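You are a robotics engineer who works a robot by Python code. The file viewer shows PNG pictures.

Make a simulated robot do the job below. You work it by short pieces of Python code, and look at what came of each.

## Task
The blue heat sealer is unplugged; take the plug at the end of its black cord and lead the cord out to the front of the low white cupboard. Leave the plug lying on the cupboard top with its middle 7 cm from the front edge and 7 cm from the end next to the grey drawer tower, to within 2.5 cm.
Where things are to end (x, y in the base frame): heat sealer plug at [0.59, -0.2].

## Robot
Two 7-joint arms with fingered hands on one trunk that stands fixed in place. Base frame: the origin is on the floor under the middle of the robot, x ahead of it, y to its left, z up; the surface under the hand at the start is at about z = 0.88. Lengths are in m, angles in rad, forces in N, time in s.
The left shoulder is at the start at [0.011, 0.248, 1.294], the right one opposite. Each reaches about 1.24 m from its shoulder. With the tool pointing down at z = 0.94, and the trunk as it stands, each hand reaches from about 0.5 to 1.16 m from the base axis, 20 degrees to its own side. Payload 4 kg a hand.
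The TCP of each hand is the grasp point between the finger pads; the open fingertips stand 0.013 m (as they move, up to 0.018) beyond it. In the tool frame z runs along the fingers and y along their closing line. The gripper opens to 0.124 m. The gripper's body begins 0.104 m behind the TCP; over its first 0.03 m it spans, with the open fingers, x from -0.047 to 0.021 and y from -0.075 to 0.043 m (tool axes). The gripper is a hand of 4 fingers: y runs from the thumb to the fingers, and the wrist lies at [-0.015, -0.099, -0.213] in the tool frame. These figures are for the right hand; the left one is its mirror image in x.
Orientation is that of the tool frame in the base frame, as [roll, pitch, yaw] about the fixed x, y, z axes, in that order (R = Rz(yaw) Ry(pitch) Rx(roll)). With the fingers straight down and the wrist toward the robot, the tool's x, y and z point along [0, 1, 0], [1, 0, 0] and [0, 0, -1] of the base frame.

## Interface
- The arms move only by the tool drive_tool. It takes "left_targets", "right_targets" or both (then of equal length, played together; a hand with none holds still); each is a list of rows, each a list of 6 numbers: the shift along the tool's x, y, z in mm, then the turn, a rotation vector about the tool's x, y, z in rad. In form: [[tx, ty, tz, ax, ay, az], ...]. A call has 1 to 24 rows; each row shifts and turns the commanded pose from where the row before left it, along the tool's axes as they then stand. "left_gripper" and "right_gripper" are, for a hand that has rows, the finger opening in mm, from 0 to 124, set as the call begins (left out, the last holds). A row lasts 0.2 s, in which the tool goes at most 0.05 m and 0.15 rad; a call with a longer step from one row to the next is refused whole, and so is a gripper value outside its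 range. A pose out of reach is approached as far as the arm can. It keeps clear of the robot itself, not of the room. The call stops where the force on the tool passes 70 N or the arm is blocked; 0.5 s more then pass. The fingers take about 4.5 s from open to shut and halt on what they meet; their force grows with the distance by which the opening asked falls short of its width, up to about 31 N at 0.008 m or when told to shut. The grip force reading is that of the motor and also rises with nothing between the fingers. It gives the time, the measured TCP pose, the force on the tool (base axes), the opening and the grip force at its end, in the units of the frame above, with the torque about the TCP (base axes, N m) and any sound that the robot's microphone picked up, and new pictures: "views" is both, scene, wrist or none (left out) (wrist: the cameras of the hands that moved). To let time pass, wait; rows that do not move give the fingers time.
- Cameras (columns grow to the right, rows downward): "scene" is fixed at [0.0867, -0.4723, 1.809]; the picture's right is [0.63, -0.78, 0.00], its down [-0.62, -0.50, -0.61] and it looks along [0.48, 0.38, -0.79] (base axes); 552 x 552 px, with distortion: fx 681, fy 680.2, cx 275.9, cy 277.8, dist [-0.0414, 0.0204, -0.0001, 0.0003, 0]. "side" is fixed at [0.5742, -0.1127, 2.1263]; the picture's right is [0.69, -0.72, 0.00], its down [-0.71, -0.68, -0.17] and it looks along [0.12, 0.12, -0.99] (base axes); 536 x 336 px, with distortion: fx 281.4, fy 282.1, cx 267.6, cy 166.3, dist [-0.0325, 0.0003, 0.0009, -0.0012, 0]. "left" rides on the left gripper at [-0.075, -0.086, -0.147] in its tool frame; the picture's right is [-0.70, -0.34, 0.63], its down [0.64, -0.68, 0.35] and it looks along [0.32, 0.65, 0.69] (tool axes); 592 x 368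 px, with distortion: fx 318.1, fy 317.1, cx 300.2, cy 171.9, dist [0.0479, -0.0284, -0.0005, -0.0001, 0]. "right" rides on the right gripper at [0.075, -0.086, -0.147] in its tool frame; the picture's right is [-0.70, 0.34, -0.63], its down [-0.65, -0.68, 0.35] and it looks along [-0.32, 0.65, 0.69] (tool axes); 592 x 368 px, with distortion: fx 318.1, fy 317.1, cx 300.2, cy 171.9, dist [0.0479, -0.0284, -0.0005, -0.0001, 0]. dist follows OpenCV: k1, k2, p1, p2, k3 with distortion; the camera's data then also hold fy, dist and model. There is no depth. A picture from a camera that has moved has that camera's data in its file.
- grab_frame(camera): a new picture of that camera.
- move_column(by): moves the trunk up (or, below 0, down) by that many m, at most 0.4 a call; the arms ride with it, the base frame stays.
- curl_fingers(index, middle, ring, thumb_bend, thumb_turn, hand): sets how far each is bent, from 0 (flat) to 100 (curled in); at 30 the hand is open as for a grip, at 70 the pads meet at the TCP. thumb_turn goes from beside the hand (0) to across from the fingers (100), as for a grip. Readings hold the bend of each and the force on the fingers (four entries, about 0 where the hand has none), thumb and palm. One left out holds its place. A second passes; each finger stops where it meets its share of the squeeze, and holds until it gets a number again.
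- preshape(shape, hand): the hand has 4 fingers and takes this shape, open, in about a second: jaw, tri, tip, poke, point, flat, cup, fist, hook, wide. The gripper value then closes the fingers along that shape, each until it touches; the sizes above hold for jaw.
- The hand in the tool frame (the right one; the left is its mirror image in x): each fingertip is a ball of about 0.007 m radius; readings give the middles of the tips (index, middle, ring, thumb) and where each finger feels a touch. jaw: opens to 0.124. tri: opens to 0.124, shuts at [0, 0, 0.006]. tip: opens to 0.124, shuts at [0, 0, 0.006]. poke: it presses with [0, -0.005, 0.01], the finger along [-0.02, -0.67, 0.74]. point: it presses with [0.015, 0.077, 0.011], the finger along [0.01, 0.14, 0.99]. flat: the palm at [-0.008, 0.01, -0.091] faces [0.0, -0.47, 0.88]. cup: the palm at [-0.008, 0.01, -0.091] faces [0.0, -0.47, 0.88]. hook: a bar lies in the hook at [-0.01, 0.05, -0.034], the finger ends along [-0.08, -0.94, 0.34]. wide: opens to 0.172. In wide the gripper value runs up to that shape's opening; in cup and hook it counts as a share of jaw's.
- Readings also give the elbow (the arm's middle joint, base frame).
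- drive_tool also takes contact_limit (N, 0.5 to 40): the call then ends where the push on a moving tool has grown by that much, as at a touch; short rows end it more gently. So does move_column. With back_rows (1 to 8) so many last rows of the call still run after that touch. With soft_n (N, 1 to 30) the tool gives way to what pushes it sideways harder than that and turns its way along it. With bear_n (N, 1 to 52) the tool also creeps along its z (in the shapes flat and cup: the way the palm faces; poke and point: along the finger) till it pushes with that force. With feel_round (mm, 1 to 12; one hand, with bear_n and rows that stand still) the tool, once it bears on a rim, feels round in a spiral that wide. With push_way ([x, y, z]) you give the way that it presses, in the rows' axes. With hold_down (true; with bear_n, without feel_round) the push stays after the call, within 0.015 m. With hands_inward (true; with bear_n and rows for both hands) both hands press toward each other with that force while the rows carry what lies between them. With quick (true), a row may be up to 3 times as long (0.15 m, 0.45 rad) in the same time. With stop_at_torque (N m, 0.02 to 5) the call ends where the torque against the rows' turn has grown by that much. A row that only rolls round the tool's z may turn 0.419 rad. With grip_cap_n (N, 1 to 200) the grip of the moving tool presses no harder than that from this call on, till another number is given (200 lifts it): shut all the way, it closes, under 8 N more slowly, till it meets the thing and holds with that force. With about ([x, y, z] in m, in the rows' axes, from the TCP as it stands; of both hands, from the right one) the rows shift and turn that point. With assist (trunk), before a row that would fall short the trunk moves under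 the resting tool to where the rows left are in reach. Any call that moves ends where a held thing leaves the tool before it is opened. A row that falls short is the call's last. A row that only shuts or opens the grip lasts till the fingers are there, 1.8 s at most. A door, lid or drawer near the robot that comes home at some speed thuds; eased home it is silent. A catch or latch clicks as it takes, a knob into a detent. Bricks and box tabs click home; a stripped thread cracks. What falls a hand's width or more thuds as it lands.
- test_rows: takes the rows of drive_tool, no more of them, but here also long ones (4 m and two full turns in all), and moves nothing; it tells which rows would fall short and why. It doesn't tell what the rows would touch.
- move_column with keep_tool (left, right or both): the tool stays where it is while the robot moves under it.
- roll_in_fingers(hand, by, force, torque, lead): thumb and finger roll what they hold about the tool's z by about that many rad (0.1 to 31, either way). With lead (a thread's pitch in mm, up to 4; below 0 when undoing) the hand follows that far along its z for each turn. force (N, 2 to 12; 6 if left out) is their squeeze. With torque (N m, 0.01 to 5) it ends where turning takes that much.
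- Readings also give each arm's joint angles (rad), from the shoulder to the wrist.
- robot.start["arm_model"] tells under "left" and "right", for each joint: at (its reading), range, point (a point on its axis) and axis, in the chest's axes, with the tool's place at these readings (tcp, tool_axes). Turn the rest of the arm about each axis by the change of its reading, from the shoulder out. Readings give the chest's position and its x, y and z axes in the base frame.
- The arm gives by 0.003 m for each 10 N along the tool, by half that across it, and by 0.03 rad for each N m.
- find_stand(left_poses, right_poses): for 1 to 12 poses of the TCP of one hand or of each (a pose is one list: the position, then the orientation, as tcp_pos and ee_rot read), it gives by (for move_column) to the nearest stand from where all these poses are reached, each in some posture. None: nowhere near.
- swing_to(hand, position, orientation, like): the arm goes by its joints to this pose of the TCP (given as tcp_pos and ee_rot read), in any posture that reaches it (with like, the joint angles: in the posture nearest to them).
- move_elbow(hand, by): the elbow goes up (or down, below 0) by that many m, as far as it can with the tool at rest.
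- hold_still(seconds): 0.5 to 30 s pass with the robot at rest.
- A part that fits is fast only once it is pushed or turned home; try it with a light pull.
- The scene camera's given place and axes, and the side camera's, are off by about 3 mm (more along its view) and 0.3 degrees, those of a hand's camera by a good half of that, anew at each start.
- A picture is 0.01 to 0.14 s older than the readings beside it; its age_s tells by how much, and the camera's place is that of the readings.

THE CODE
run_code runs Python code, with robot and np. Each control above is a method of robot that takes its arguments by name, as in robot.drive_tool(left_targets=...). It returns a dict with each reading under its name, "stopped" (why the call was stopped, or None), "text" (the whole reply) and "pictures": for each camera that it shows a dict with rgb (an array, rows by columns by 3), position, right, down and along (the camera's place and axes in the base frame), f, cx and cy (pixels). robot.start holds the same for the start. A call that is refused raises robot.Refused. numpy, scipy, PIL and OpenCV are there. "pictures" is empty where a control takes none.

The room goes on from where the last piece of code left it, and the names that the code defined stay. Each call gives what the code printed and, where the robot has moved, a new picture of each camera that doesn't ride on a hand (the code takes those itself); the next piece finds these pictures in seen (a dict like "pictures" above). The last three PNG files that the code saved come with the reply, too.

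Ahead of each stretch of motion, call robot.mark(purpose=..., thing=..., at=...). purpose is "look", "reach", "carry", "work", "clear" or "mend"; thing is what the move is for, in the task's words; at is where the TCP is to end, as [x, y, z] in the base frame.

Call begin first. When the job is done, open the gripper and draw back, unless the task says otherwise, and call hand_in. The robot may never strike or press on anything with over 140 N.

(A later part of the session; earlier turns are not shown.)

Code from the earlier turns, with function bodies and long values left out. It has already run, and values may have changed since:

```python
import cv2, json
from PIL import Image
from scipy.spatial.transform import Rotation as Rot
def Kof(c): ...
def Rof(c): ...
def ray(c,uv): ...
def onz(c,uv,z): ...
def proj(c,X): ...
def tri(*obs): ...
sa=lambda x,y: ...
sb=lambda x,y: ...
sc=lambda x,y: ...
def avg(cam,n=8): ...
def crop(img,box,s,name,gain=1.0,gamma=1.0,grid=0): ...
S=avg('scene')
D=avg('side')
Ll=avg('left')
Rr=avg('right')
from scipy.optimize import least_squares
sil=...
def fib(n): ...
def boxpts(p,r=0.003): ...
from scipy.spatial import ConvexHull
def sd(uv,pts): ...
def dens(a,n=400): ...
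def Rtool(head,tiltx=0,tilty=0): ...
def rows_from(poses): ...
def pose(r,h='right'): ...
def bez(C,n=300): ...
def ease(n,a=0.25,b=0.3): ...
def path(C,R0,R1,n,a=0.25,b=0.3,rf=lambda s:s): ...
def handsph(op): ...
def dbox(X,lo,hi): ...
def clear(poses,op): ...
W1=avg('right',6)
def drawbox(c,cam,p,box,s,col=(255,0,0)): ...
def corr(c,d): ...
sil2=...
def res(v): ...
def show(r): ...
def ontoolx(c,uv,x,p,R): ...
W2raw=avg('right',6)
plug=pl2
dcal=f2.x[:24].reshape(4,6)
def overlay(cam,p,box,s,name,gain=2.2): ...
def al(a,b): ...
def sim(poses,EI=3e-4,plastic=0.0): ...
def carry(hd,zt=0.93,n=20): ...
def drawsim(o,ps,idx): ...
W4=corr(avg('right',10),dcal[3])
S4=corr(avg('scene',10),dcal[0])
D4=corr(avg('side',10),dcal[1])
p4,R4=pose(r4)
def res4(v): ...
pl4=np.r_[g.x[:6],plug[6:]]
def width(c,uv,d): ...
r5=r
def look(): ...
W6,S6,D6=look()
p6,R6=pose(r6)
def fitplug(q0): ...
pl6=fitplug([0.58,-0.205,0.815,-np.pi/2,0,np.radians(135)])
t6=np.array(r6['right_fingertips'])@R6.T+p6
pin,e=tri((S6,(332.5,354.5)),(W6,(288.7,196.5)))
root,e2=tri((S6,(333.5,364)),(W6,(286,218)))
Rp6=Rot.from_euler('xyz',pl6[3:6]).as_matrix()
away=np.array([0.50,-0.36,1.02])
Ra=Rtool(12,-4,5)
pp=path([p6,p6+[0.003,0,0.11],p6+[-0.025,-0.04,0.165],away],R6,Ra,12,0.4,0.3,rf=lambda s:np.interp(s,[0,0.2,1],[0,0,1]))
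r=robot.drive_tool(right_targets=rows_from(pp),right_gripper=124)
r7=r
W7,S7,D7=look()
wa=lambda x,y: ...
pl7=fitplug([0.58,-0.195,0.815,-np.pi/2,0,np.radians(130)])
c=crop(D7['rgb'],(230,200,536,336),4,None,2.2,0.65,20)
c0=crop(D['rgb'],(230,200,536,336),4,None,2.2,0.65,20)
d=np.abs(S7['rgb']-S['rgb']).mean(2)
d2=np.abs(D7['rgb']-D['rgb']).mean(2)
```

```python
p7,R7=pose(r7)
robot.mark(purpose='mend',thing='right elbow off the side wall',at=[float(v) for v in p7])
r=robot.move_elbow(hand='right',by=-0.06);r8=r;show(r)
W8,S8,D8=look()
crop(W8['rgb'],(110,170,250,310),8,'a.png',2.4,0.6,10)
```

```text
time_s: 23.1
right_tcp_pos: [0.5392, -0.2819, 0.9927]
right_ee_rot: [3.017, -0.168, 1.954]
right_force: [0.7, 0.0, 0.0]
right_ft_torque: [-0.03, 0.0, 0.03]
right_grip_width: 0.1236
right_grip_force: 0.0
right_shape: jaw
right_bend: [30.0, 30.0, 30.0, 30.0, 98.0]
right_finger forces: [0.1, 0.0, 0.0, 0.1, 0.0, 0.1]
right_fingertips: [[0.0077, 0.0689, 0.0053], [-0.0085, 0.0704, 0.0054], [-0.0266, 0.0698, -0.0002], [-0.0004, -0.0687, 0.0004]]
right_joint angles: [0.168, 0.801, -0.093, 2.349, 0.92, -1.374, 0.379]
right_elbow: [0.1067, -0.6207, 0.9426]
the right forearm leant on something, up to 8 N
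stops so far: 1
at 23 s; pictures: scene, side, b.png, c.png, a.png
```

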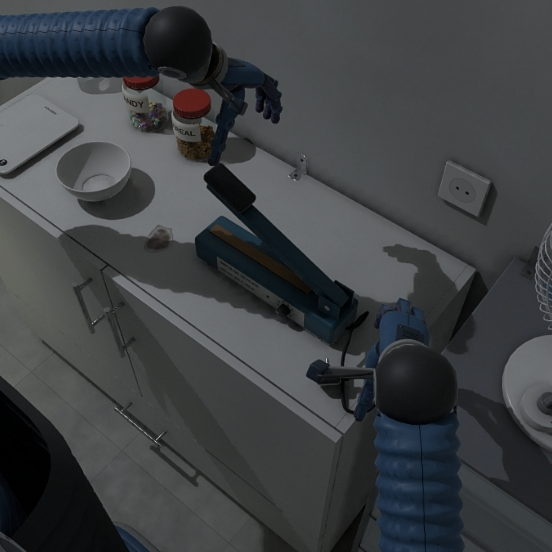

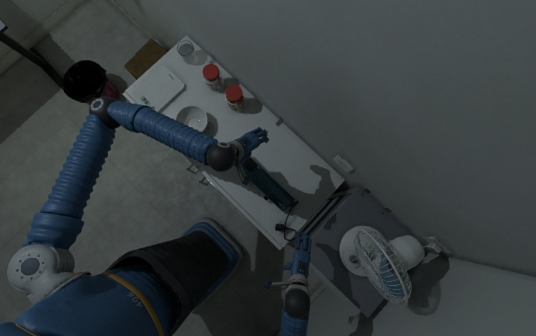

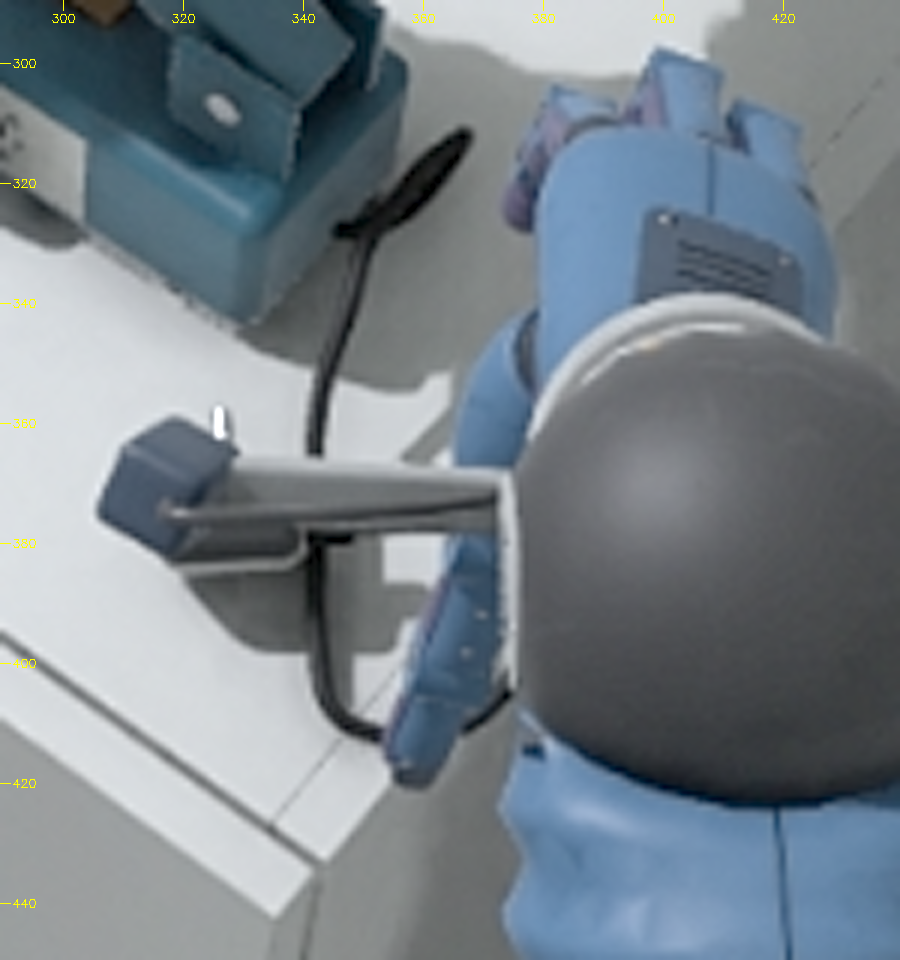

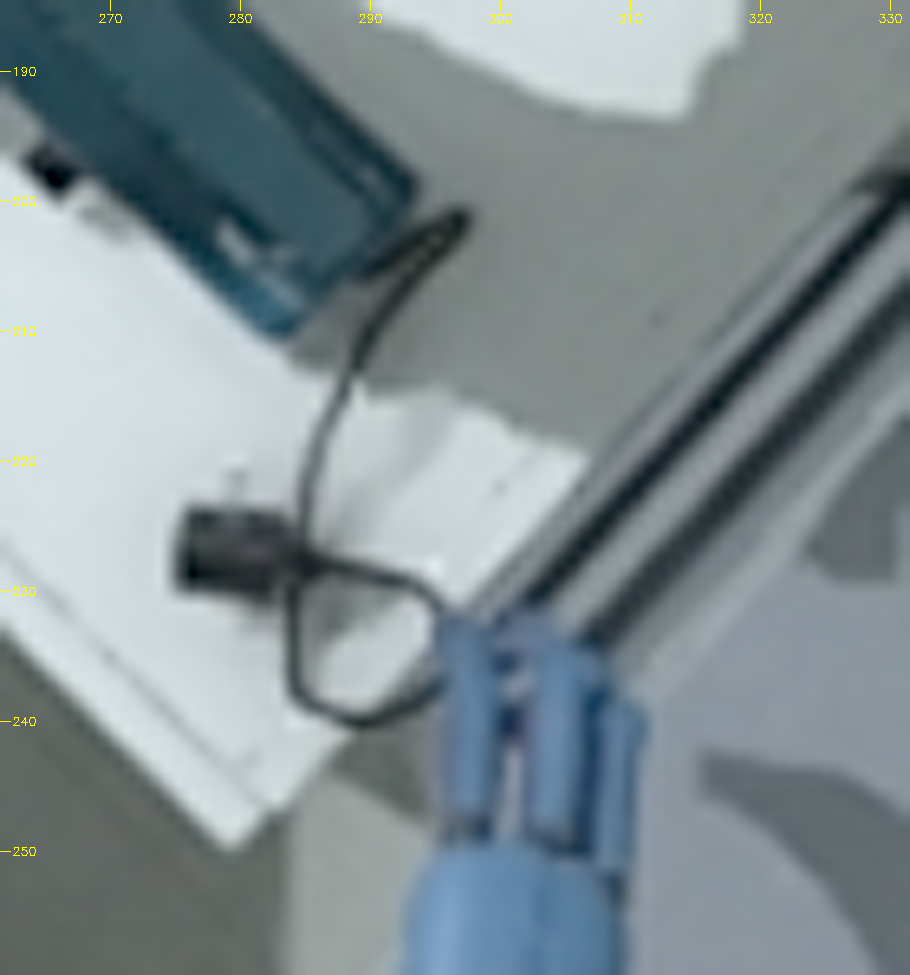

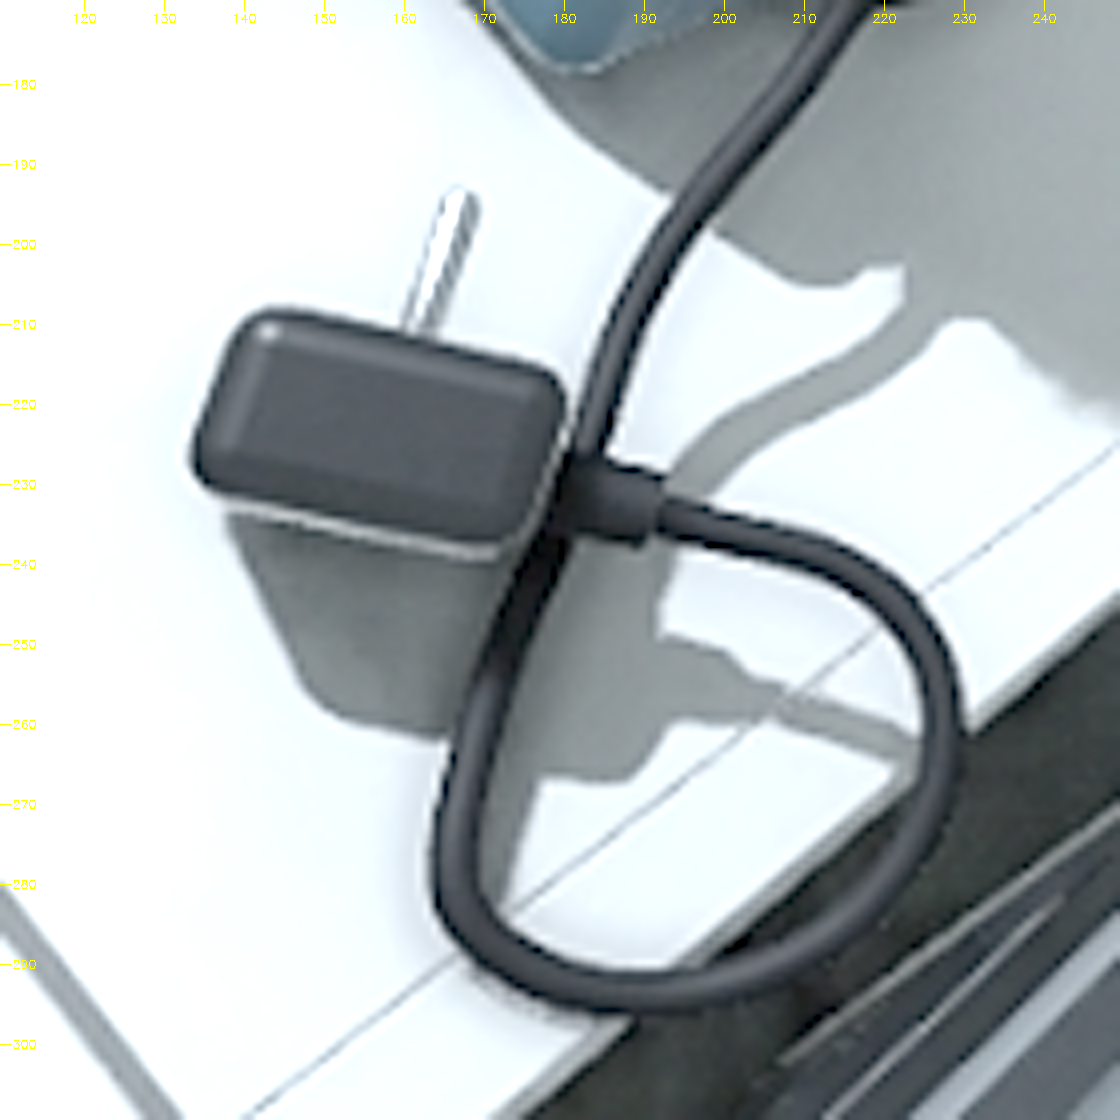

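```python
r=robot.hold_still(seconds=3);r9=r;show(r)
W9=corr(avg('right',8),dcal[3]);S9=corr(avg('scene',8),dcal[0]);D9=corr(avg('side',8),dcal[1])
def shift(a,b,box):
    x0,y0,x1,y1=box;A=a['rgb'][y0:y1,x0:x1].mean(2).astype(np.float32);B=b['rgb'][y0:y1,x0:x1].mean(2).astype(np.float32)
    return cv2.findTransformECC(A,B,np.eye(2,3,dtype=np.float32),cv2.MOTION_TRANSLATION)[1][:,2]
print('plug shift px',shift(W8,W9,(125,185,185,245)),'sealer',shift(W8,W9,(100,70,240,150)),'side',shift(D7,D9,(270,218,288,234)))
Rp4=Rot.from_euler('xyz',pl4[3:6]).as_matrix()
pins=np.array([[0,-0.0095,-0.029],[0,0.0095,-0.029]])@Rp4.T+pl4[:3];sh=np.array([onz(W4,(260.5,303),0.7975),onz(W4,(251.5,330),0.7975)]);print(pins,proj(W4,pins),sh)
Ld=(sh-pins).mean(0);Ld/=-Ld[2];print(Ld)
sil4=[(W9,[(133.5,226.5),(136,218),(140,210.3),(146,208),(157,210),(175,214.3),(180,219),(179.5,226),(176.5,233),(170.5,237.8),(155,235.2),(137,231.3)]),
(D9,[(275,226),(275.1,229),(276,223.7),(280,223.7),(278,230.1),(282,230.5)]),
(S9,[(320,383.3),(327,383.2),(336,382.3),(339,380)])]
shp=[(138,234),(142,244),(147,255),(152,259.3),(163,261.5),(178,266.8),(187,267.3)]
def res9(v):
    B=boxpts(np.r_[v[:6],plug[6:9]],plug[9]);Sh=B+(B[:,2:3]-0.7975)*(Ld+np.r_[v[12:14],0])
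    Rq=Rot.from_euler('xyz',v[3:6]).as_matrix();tp=v[:3]+Rq@[0,-0.0095,-0.029]
    return np.r_[res4(v[:12]),sd(proj(W9,Sh)+v[6:8],shp)/0.8,v[12:14]/0.04,(proj(W9,tp)[0]+v[6:8]-(166.8,195))/1.0,(proj(S9,tp)[0]+v[10:12]-(326,358))/0.7]
g=least_squares(res9,np.r_[pl7[:6],np.zeros(8)],x_scale=0.01);pl9=np.r_[g.x[:6],plug[6:]]
print(g.cost,pl9[:3],np.degrees(pl9[3:6]),g.x[6:],'lowest',boxpts(pl9,pl9[9])[:,2].min(),boxpts(pl9,0.0001)[:,2].min())
print('dist',np.linalg.norm(pl9[:2]-[0.59,-0.2]))
print('front corner by wrist cam',onz(W9,sc(296,657),0.7975),tri((W7,sc(296,657)),(S9,(343.8,433.2)),(D9,(283,247))))
overlay(W9,pl9,(110,170,250,350),6,'a.png',1.8)
```

```text
time_s: 26.1
right_tcp_pos: [0.5392, -0.2816, 0.9927]
right_ee_rot: [3.017, -0.168, 1.954]
right_force: [-0.8, 0.5, 0.7]
right_mean force: [-0.07, -0.01, -0.07]
right_ft_torque: [0.0, 0.02, 0.0]
right_grip_width: 0.1236
right_grip_force: 0.0
right_shape: jaw
right_bend: [30.0, 30.0, 30.0, 30.0, 98.0]
right_finger forces: [0.0, 0.0, 0.0, 0.1, 0.0, 0.1]
right_fingertips: [[0.0077, 0.0689, 0.0053], [-0.0085, 0.0704, 0.0054], [-0.0266, 0.0698, -0.0002], [-0.0004, -0.0687, 0.0004]]
right_joint angles: [0.169, 0.801, -0.094, 2.349, 0.92, -1.375, 0.379]
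right_elbow: [0.105, -0.6208, 0.9429]
stops so far: 1
plug shift px [ 0.0884 -0.2768] sealer [ 0.1263 -0.274 ] side [-0.0058  0.0019]
[[ 0.5805 -0.1901  0.8435]
 [ 0.5652 -0.2012  0.844 ]] [[249.2071 234.1064]
 [238.9773 256.9384]] [[ 0.5925 -0.2242  0.7975]
 [ 0.5765 -0.2358  0.7975]]
[ 0.2524 -0.7425 -1.    ]
8.197381287056785 [ 0.5713 -0.1942  0.8229] [-116.2998    6.0352  129.2974] [-0.2912  0.5305  0.4476 -0.3771 -0.04   -0.694  -0.0369 -0.0306] lowest 0.8023100483088408 0.7999275884975355
dist 0.019561524465723946
front corner by wrist cam [ 0.5166 -0.2688  0.7975] (array([ 0.5186, -0.2697,  0.796 ]), [0.001, 0.001, 0.0004])
at 26 s; pictures: scene, side, a.png
```

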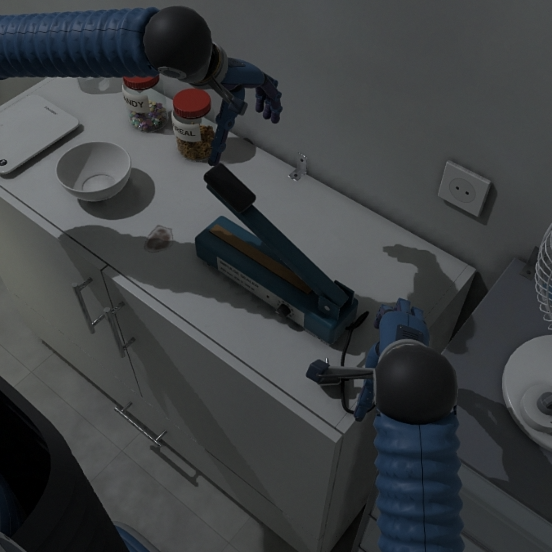

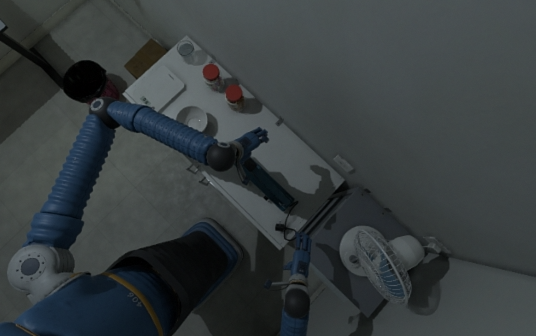

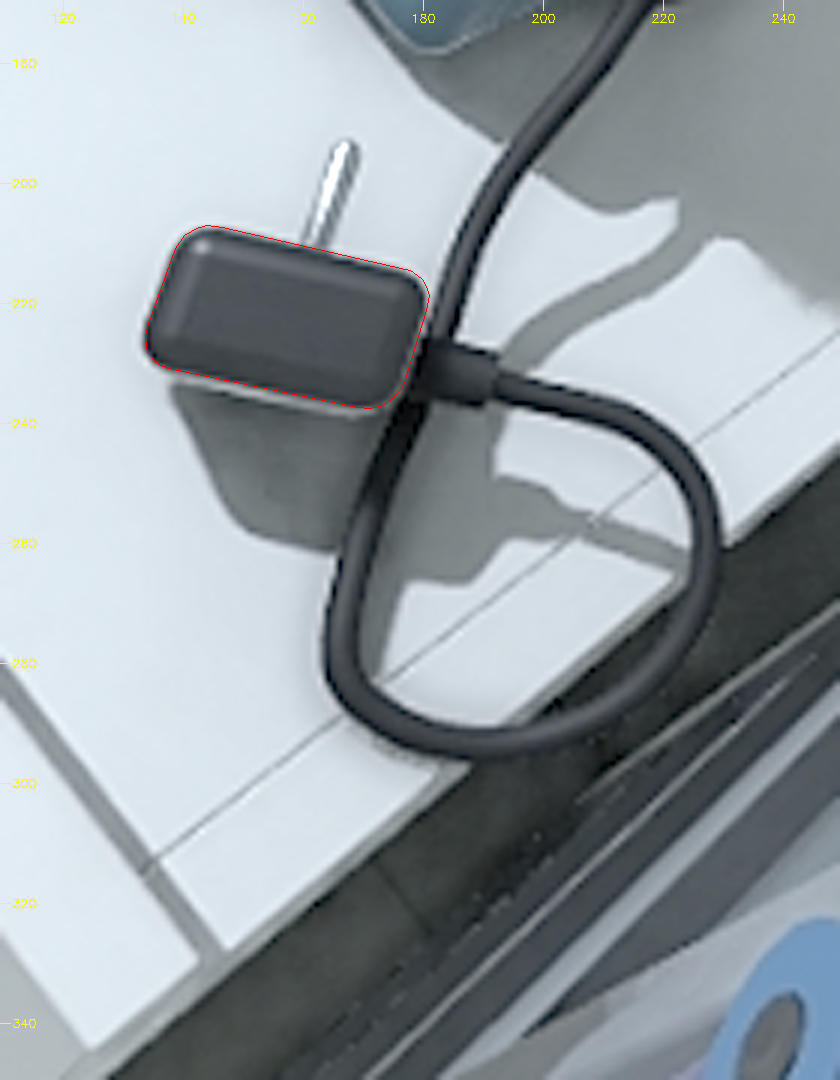

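```python
from scipy.ndimage import map_coordinates
def edges(cam,uvh,rng=3.0,n=70,inmax=70,outmin=95):
    h=ConvexHull(uvh);V=uvh[h.vertices];Q=dens(np.vstack([V,V[:1]]),n+1)[:-1];Tn=np.roll(Q,-1,0)-np.roll(Q,1,0);Nn=np.c_[Tn[:,1],-Tn[:,0]];Nn/=np.linalg.norm(Nn,axis=1)[:,None]
    G=cam['rgb'].mean(2);t=np.linspace(-rng-2,rng+2,101);out=[]
    for q,nn in zip(Q,Nn):
        P_=q+t[:,None]*nn;v=map_coordinates(G,[P_[:,1],P_[:,0]],order=3);gr=np.gradient(v);gr[np.abs(t)>rng]=0;i=gr.argmax();e=P_[i]
        col=lambda s:cam['rgb'][int(round(e[1]+s*nn[1])),int(round(e[0]+s*nn[0]))]
        ci,co=col(-3),col(3.5)
        if abs(t[i])<rng-.2 and ci.mean()<inmax and abs(ci[2]-ci[0])<12 and co.mean()>outmin and abs(co[2]-co[1])<12: out.append(e)
    return np.array(out)
p5_,R5_=pose(r5);pl5=pl4.copy();pl5[:3]+=p5_-p4
views=[(corr(W1,dcal[3]),plug),(corr(W2raw,dcal[3]),plug),(W4,pl4),(W6,pl6),(W9,pl9)]
E=[edges(c,proj(c,boxpts(q,q[9])),outmin=[60,60,60,60,60][i],inmax=55) for i,(c,q) in enumerate(views)]
ims=[]
for (c,q),e in zip(views,E):
    u=proj(c,q[:3])[0].astype(int);box=(u[0]-55,u[1]-55,u[0]+55,u[1]+55);im=crop(c['rgb'],box,4,None,1.6,0.7)
    for x in e: cv2.circle(im,tuple(((x-box[:2]+.5)*4).astype(int)),1,(255,0,0),-1)
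    ims.append(im)
ims.append(crop(W4['rgb'],(230,258,340,368),4,None,1.3,1,20))
Image.fromarray(np.vstack([np.hstack(ims[:3]),np.hstack(ims[3:])])).save('a.png')
crop(W9['rgb'],(125,200,215,280),13,'b.png',1.35,0.9,10)
crop(S9['rgb'],(370,235,450,315),12,'c.png',1.6,0.9,10)
print(W9['rgb'][226:246,[138,140,145,150,155,160,165]].mean(2).round(0))
```

```text
[[ 21.  18.  21.  22.  22.  22.  22.]
 [ 18.  16.  19.  22.  22.  21.  21.]
 [ 16.  16.  16.  20.  22.  21.  21.]
 [ 17.  17.  16.  16.  18.  22.  21.]
 [ 13.  16.  16.  17.  16.  19.  22.]
 [ 25.  17.  15.  17.  18.  18.  20.]
 [ 74.  53.  14.  15.  16.  17.  18.]
 [ 82.  59.  55.  14.  15.  16.  16.]
 [ 57.  32.  65.  51.  14.  16.  17.]
 [ 57.  34.  21.  74.  41.  14.  15.]
 [ 68.  35.  25.  16.  68.  35.  14.]
 [ 81.  34.  25.  20.  18.  55.  38.]
 [102.  36.  26.  21.  20.  25.  59.]
 [110.  47.  28.  23.  24.  23.  29.]
 [110.  75.  32.  28.  25.  26.  27.]
 [111.  98.  33.  29.  26.  25.  28.]
 [112. 111.  34.  30.  27.  29.  28.]
 [112. 114.  34.  29.  29.  30.  30.]
 [114. 114.  35.  30.  30.  32.  30.]
 [113. 113.  36.  33.  30.  32.  32.]]
at 26 s; pictures: a.png, b.png, c.png
```

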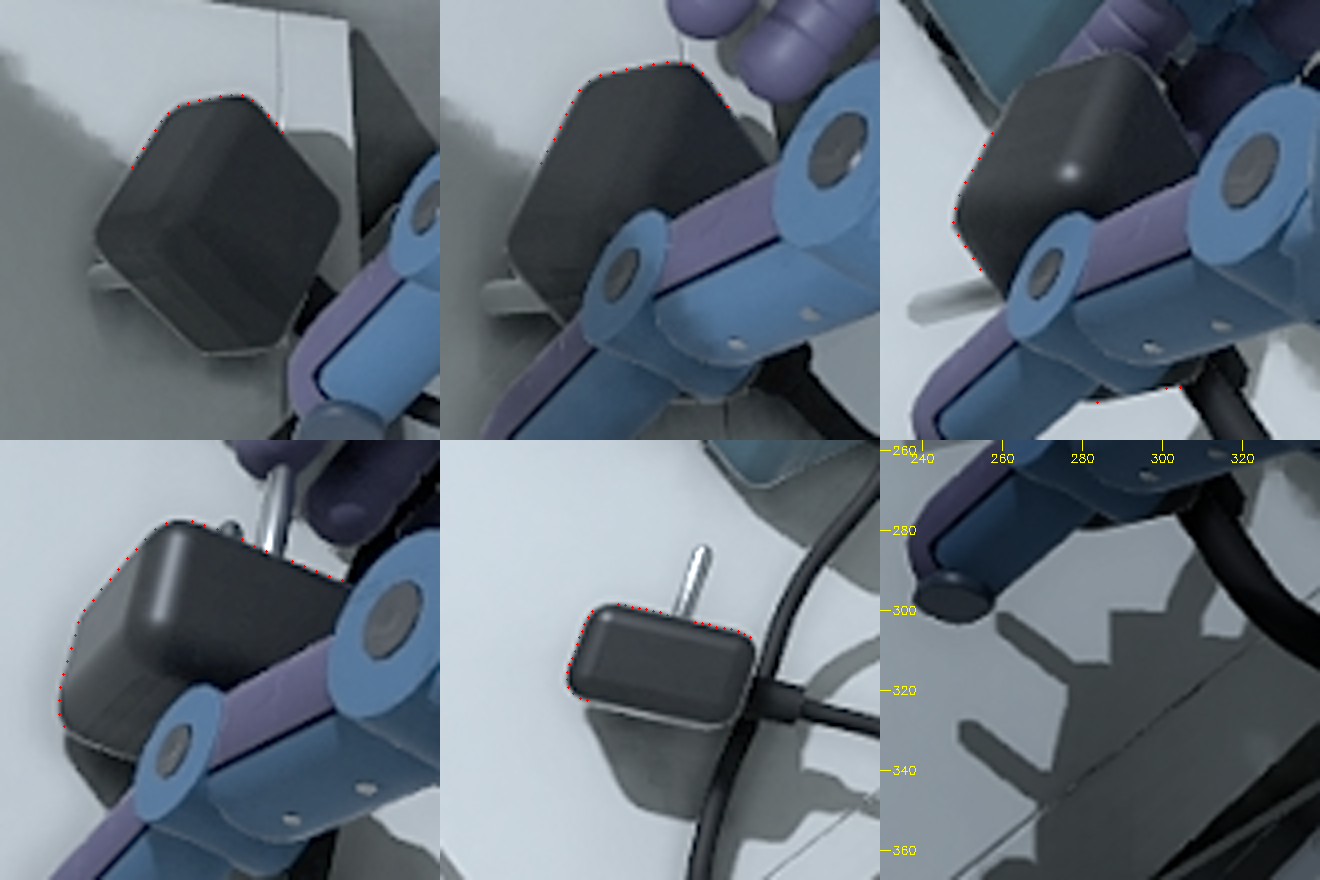

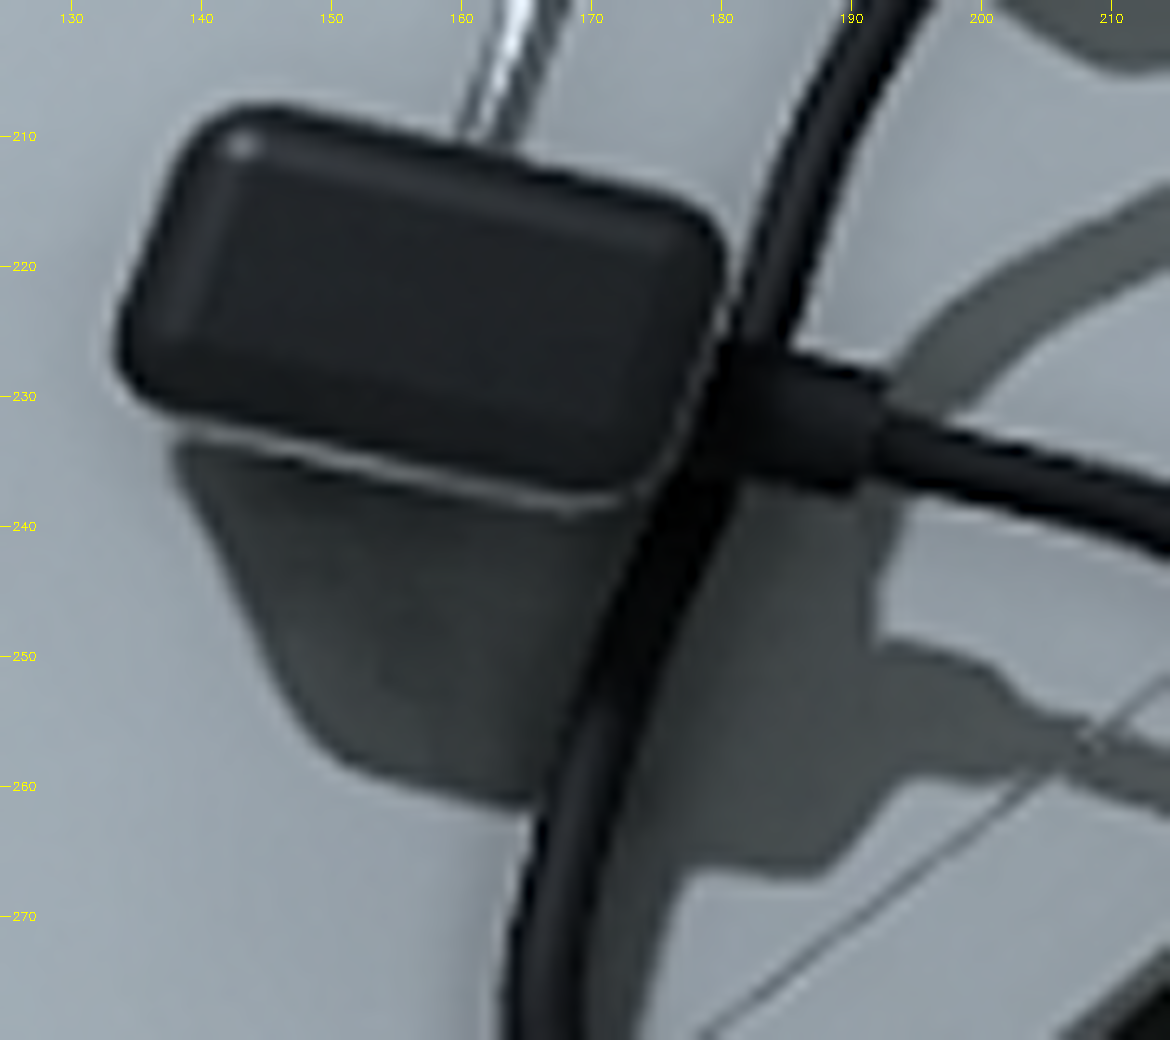

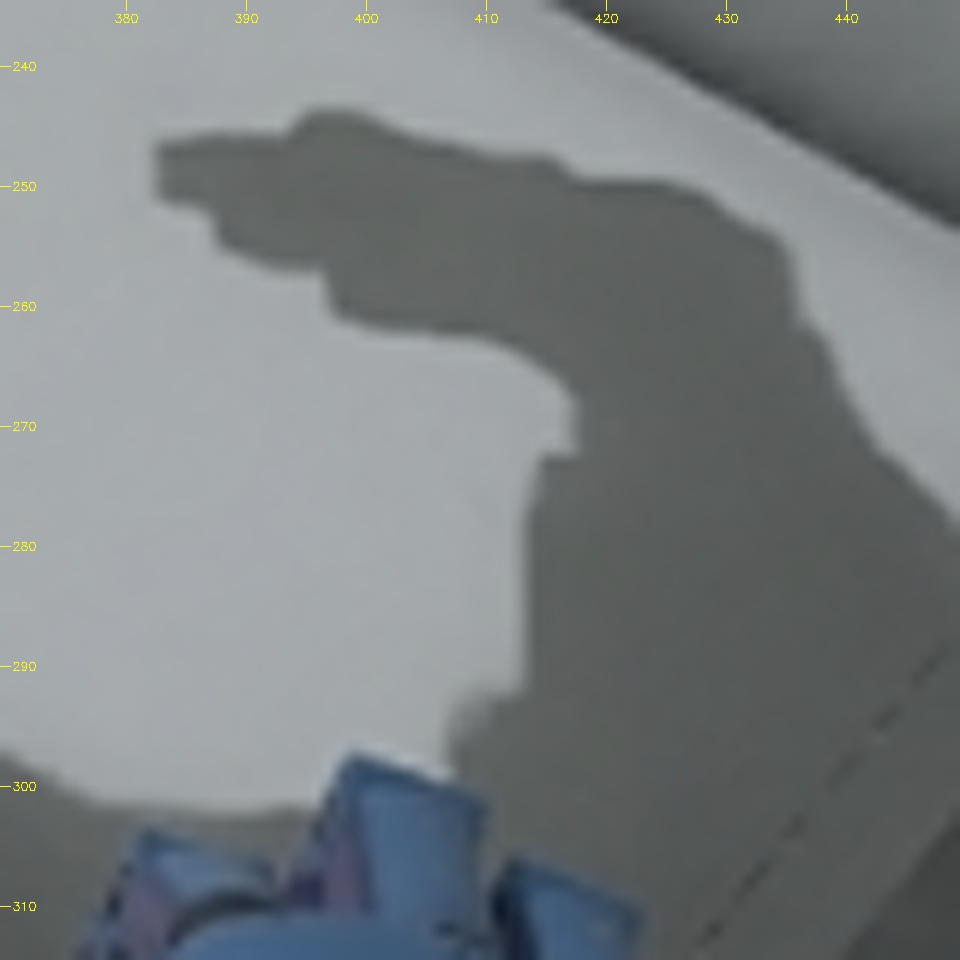

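```python
pl_,Rl_=pose(r9,'left');tl=np.array(r9['left_fingertips'])@Rl_.T+pl_
for t_,q in zip(tl[:3],[(400.5,258),(391,253),(386,248.5)]):
    d=onz(S9,q,0.7975)-t_;print(t_,d/-d[2])
V=[dict(q=plug,sil=[(corr(W1,dcal[3]),sil2[4][1]),(corr(W2raw,dcal[3]),list(E[1][::2])+[(235.3,253),(238,260),(249,272)]),(corr(S,dcal[0]),sil[0][1]),(corr(D,dcal[1]),sil[1][1]),(corr(Ll,dcal[2]),sil[2][1]),(corr(Rr,dcal[3]),sil[3][1])],pins=[(0,1,(181.3,279)),(1,1,(232.8,266.8))],sh=[],psh=[]),
dict(q=pl4,sil=[(W4,list(E[2][::2])+[(263,200.5),(268,197),(278,194.5),(287,192.5),(292,194),(300,205),(308,218),(286,279.3),(308,273.5)]),(S4,[(327.7,352.5),(327.3,360),(327,367.5),(328,369.3),(332,371.2),(331,349.8),(334.5,348.3),(340,350.3)]),(D4,[(280,222.5),(279.2,226),(278.7,229.5)])],pins=[(0,1,(239.3,257)),(1,1,(329,374.5))],sh=[],psh=[(-1,(261.5,304)),(1,(252,330.5))]),
dict(q=pl6,sil=[(W6,list(E[3][::2])+[(250,269)]),(S6,[(325,365),(331,364.5),(322.6,369),(322.3,375),(323,381.5)]),(D6,[(278.2,224),(278.4,227.5),(281,228.3),(280,222.7),(284,222.7)])],pins=[(0,-1,(288.3,198)),(0,1,(276,213))],sh=[(234.7,266),(238,272),(245,280.5)],psh=[]),
dict(q=pl9,sil=[(W9,list(E[4][::2])+[(179.3,224),(176.5,232),(170.5,237.3),(155,234.7),(145,232.6)]),(S9,[(320,383.3),(327,383.2),(336,382.3),(339,380)]),(D9,[(275,226),(275.1,229),(276,223.7),(280,223.7),(278,230.1),(282,230.5)])],pins=[(0,-1,(166.8,195)),(1,-1,(326,358))],sh=[(137.7,235),(142.4,244),(147.7,255),(152,258.9),(163,261.5),(178,266.4),(187,267.2),(191,263)],psh=[])]
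no=sum(len(v['sil']) for v in V)
def resJ(x):
    dims=x[:3];rad=x[3];px,pz=x[4:6];L=np.r_[x[6:8],-1];zt=x[8];offs=x[33:].reshape(-1,2);out=list(offs.ravel()/0.8)+[(zt-0.7975)/0.001];k=0
    for i,v in enumerate(V):
        q=x[9+6*i:15+6*i];B=boxpts(np.r_[q,dims],rad);Rq=Rot.from_euler('xyz',q[3:]).as_matrix();pin=lambda s:q[:3]+Rq@[px,s*0.0095,pz]
        for j,(c,pts) in enumerate(v['sil']): out+=list(sd(proj(c,B)+offs[k+j],pts)/0.5)
        for j,s,uv in v['pins']: out+=list((proj(v['sil'][j][0],pin(s))[0]+offs[k+j]-uv)/1.0)
        c=v['sil'][0][0]
        if v['sh']: out+=list(sd(proj(c,B+(B[:,2:3]-zt)*L)+offs[k],v['sh'])/1.0)
        for s,uv in v['psh']: out+=list((proj(c,pin(s)+(pin(s)[2]-zt)*L)[0]+offs[k]-uv)/1.5)
        k+=len(v['sil'])
    return np.array(out)
sph=fib(200)
x0=np.r_[plug[6:10],0,-0.029,0.23,-0.76,0.7975,np.concatenate([v['q'][:6] for v in V]),np.zeros(2*no)]
g=least_squares(resJ,x0,x_scale=np.r_[[.002]*6,.03,.03,.002,([.002]*3+[.05]*3)*4,[1]*(2*no)],max_nfev=25);x=g.x;print(g.cost,len(g.fun),x[:9])
cov=np.linalg.inv(g.jac.T@g.jac)
for i in range(4):
    q=np.r_[x[9+6*i:15+6*i],x[:3]];Rq=Rot.from_euler('xyz',q[3:6]).as_matrix()
    print(q[:3],np.degrees(q[3:6]),'sd',np.sqrt(np.diag(cov))[9+6*i:12+6*i],'gap round %.4f sharp %.4f'%(boxpts(q,x[3])[:,2].min()-x[8],boxpts(q,1e-4)[:,2].min()-x[8]),'pin',(q[:3]+Rq@[x[4],0.0095,x[5]])[2]-x[8])
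```

```text
[0.7673 0.0764 1.0896] [ 0.3871 -0.7519 -1.    ]
[0.7678 0.0944 1.0902] [ 0.3809 -0.7401 -1.    ]
[0.7693 0.1116 1.0941] [ 0.3822 -0.742  -1.    ]
29.05099914326506 209 [ 0.0394  0.0351  0.0232  0.0054 -0.0005 -0.0291  0.2363 -0.791   0.7984]
[ 0.8796 -0.23    0.8254] [ -0.0279 -31.512   62.8978] sd [0.0005 0.0004 0.0009] gap round 0.0089 sharp 0.0069 pin 0.001940710015139624
[ 0.5826 -0.2078  0.8678] [  2.5427 -32.3307 122.7321] sd [0.0007 0.0005 0.0009] gap round 0.0507 sharp 0.0485 pin 0.044949123718104
[ 0.5863 -0.1994  0.8183] [-96.9245  -0.5898 137.2943] sd [0.0008 0.0006 0.0009] gap round 0.0015 sharp 0.0009 pin 0.013946157126597414
[ 0.5711 -0.194   0.8237] [-115.6045    5.7271  129.626 ] sd [0.0009 0.0008 0.0014] gap round 0.0049 sharp 0.0026 pin 0.029337509039814802
at 26 s; pictures: none, as the robot has not moved
```

Request:
hand_in()

```text
Handed in.
```

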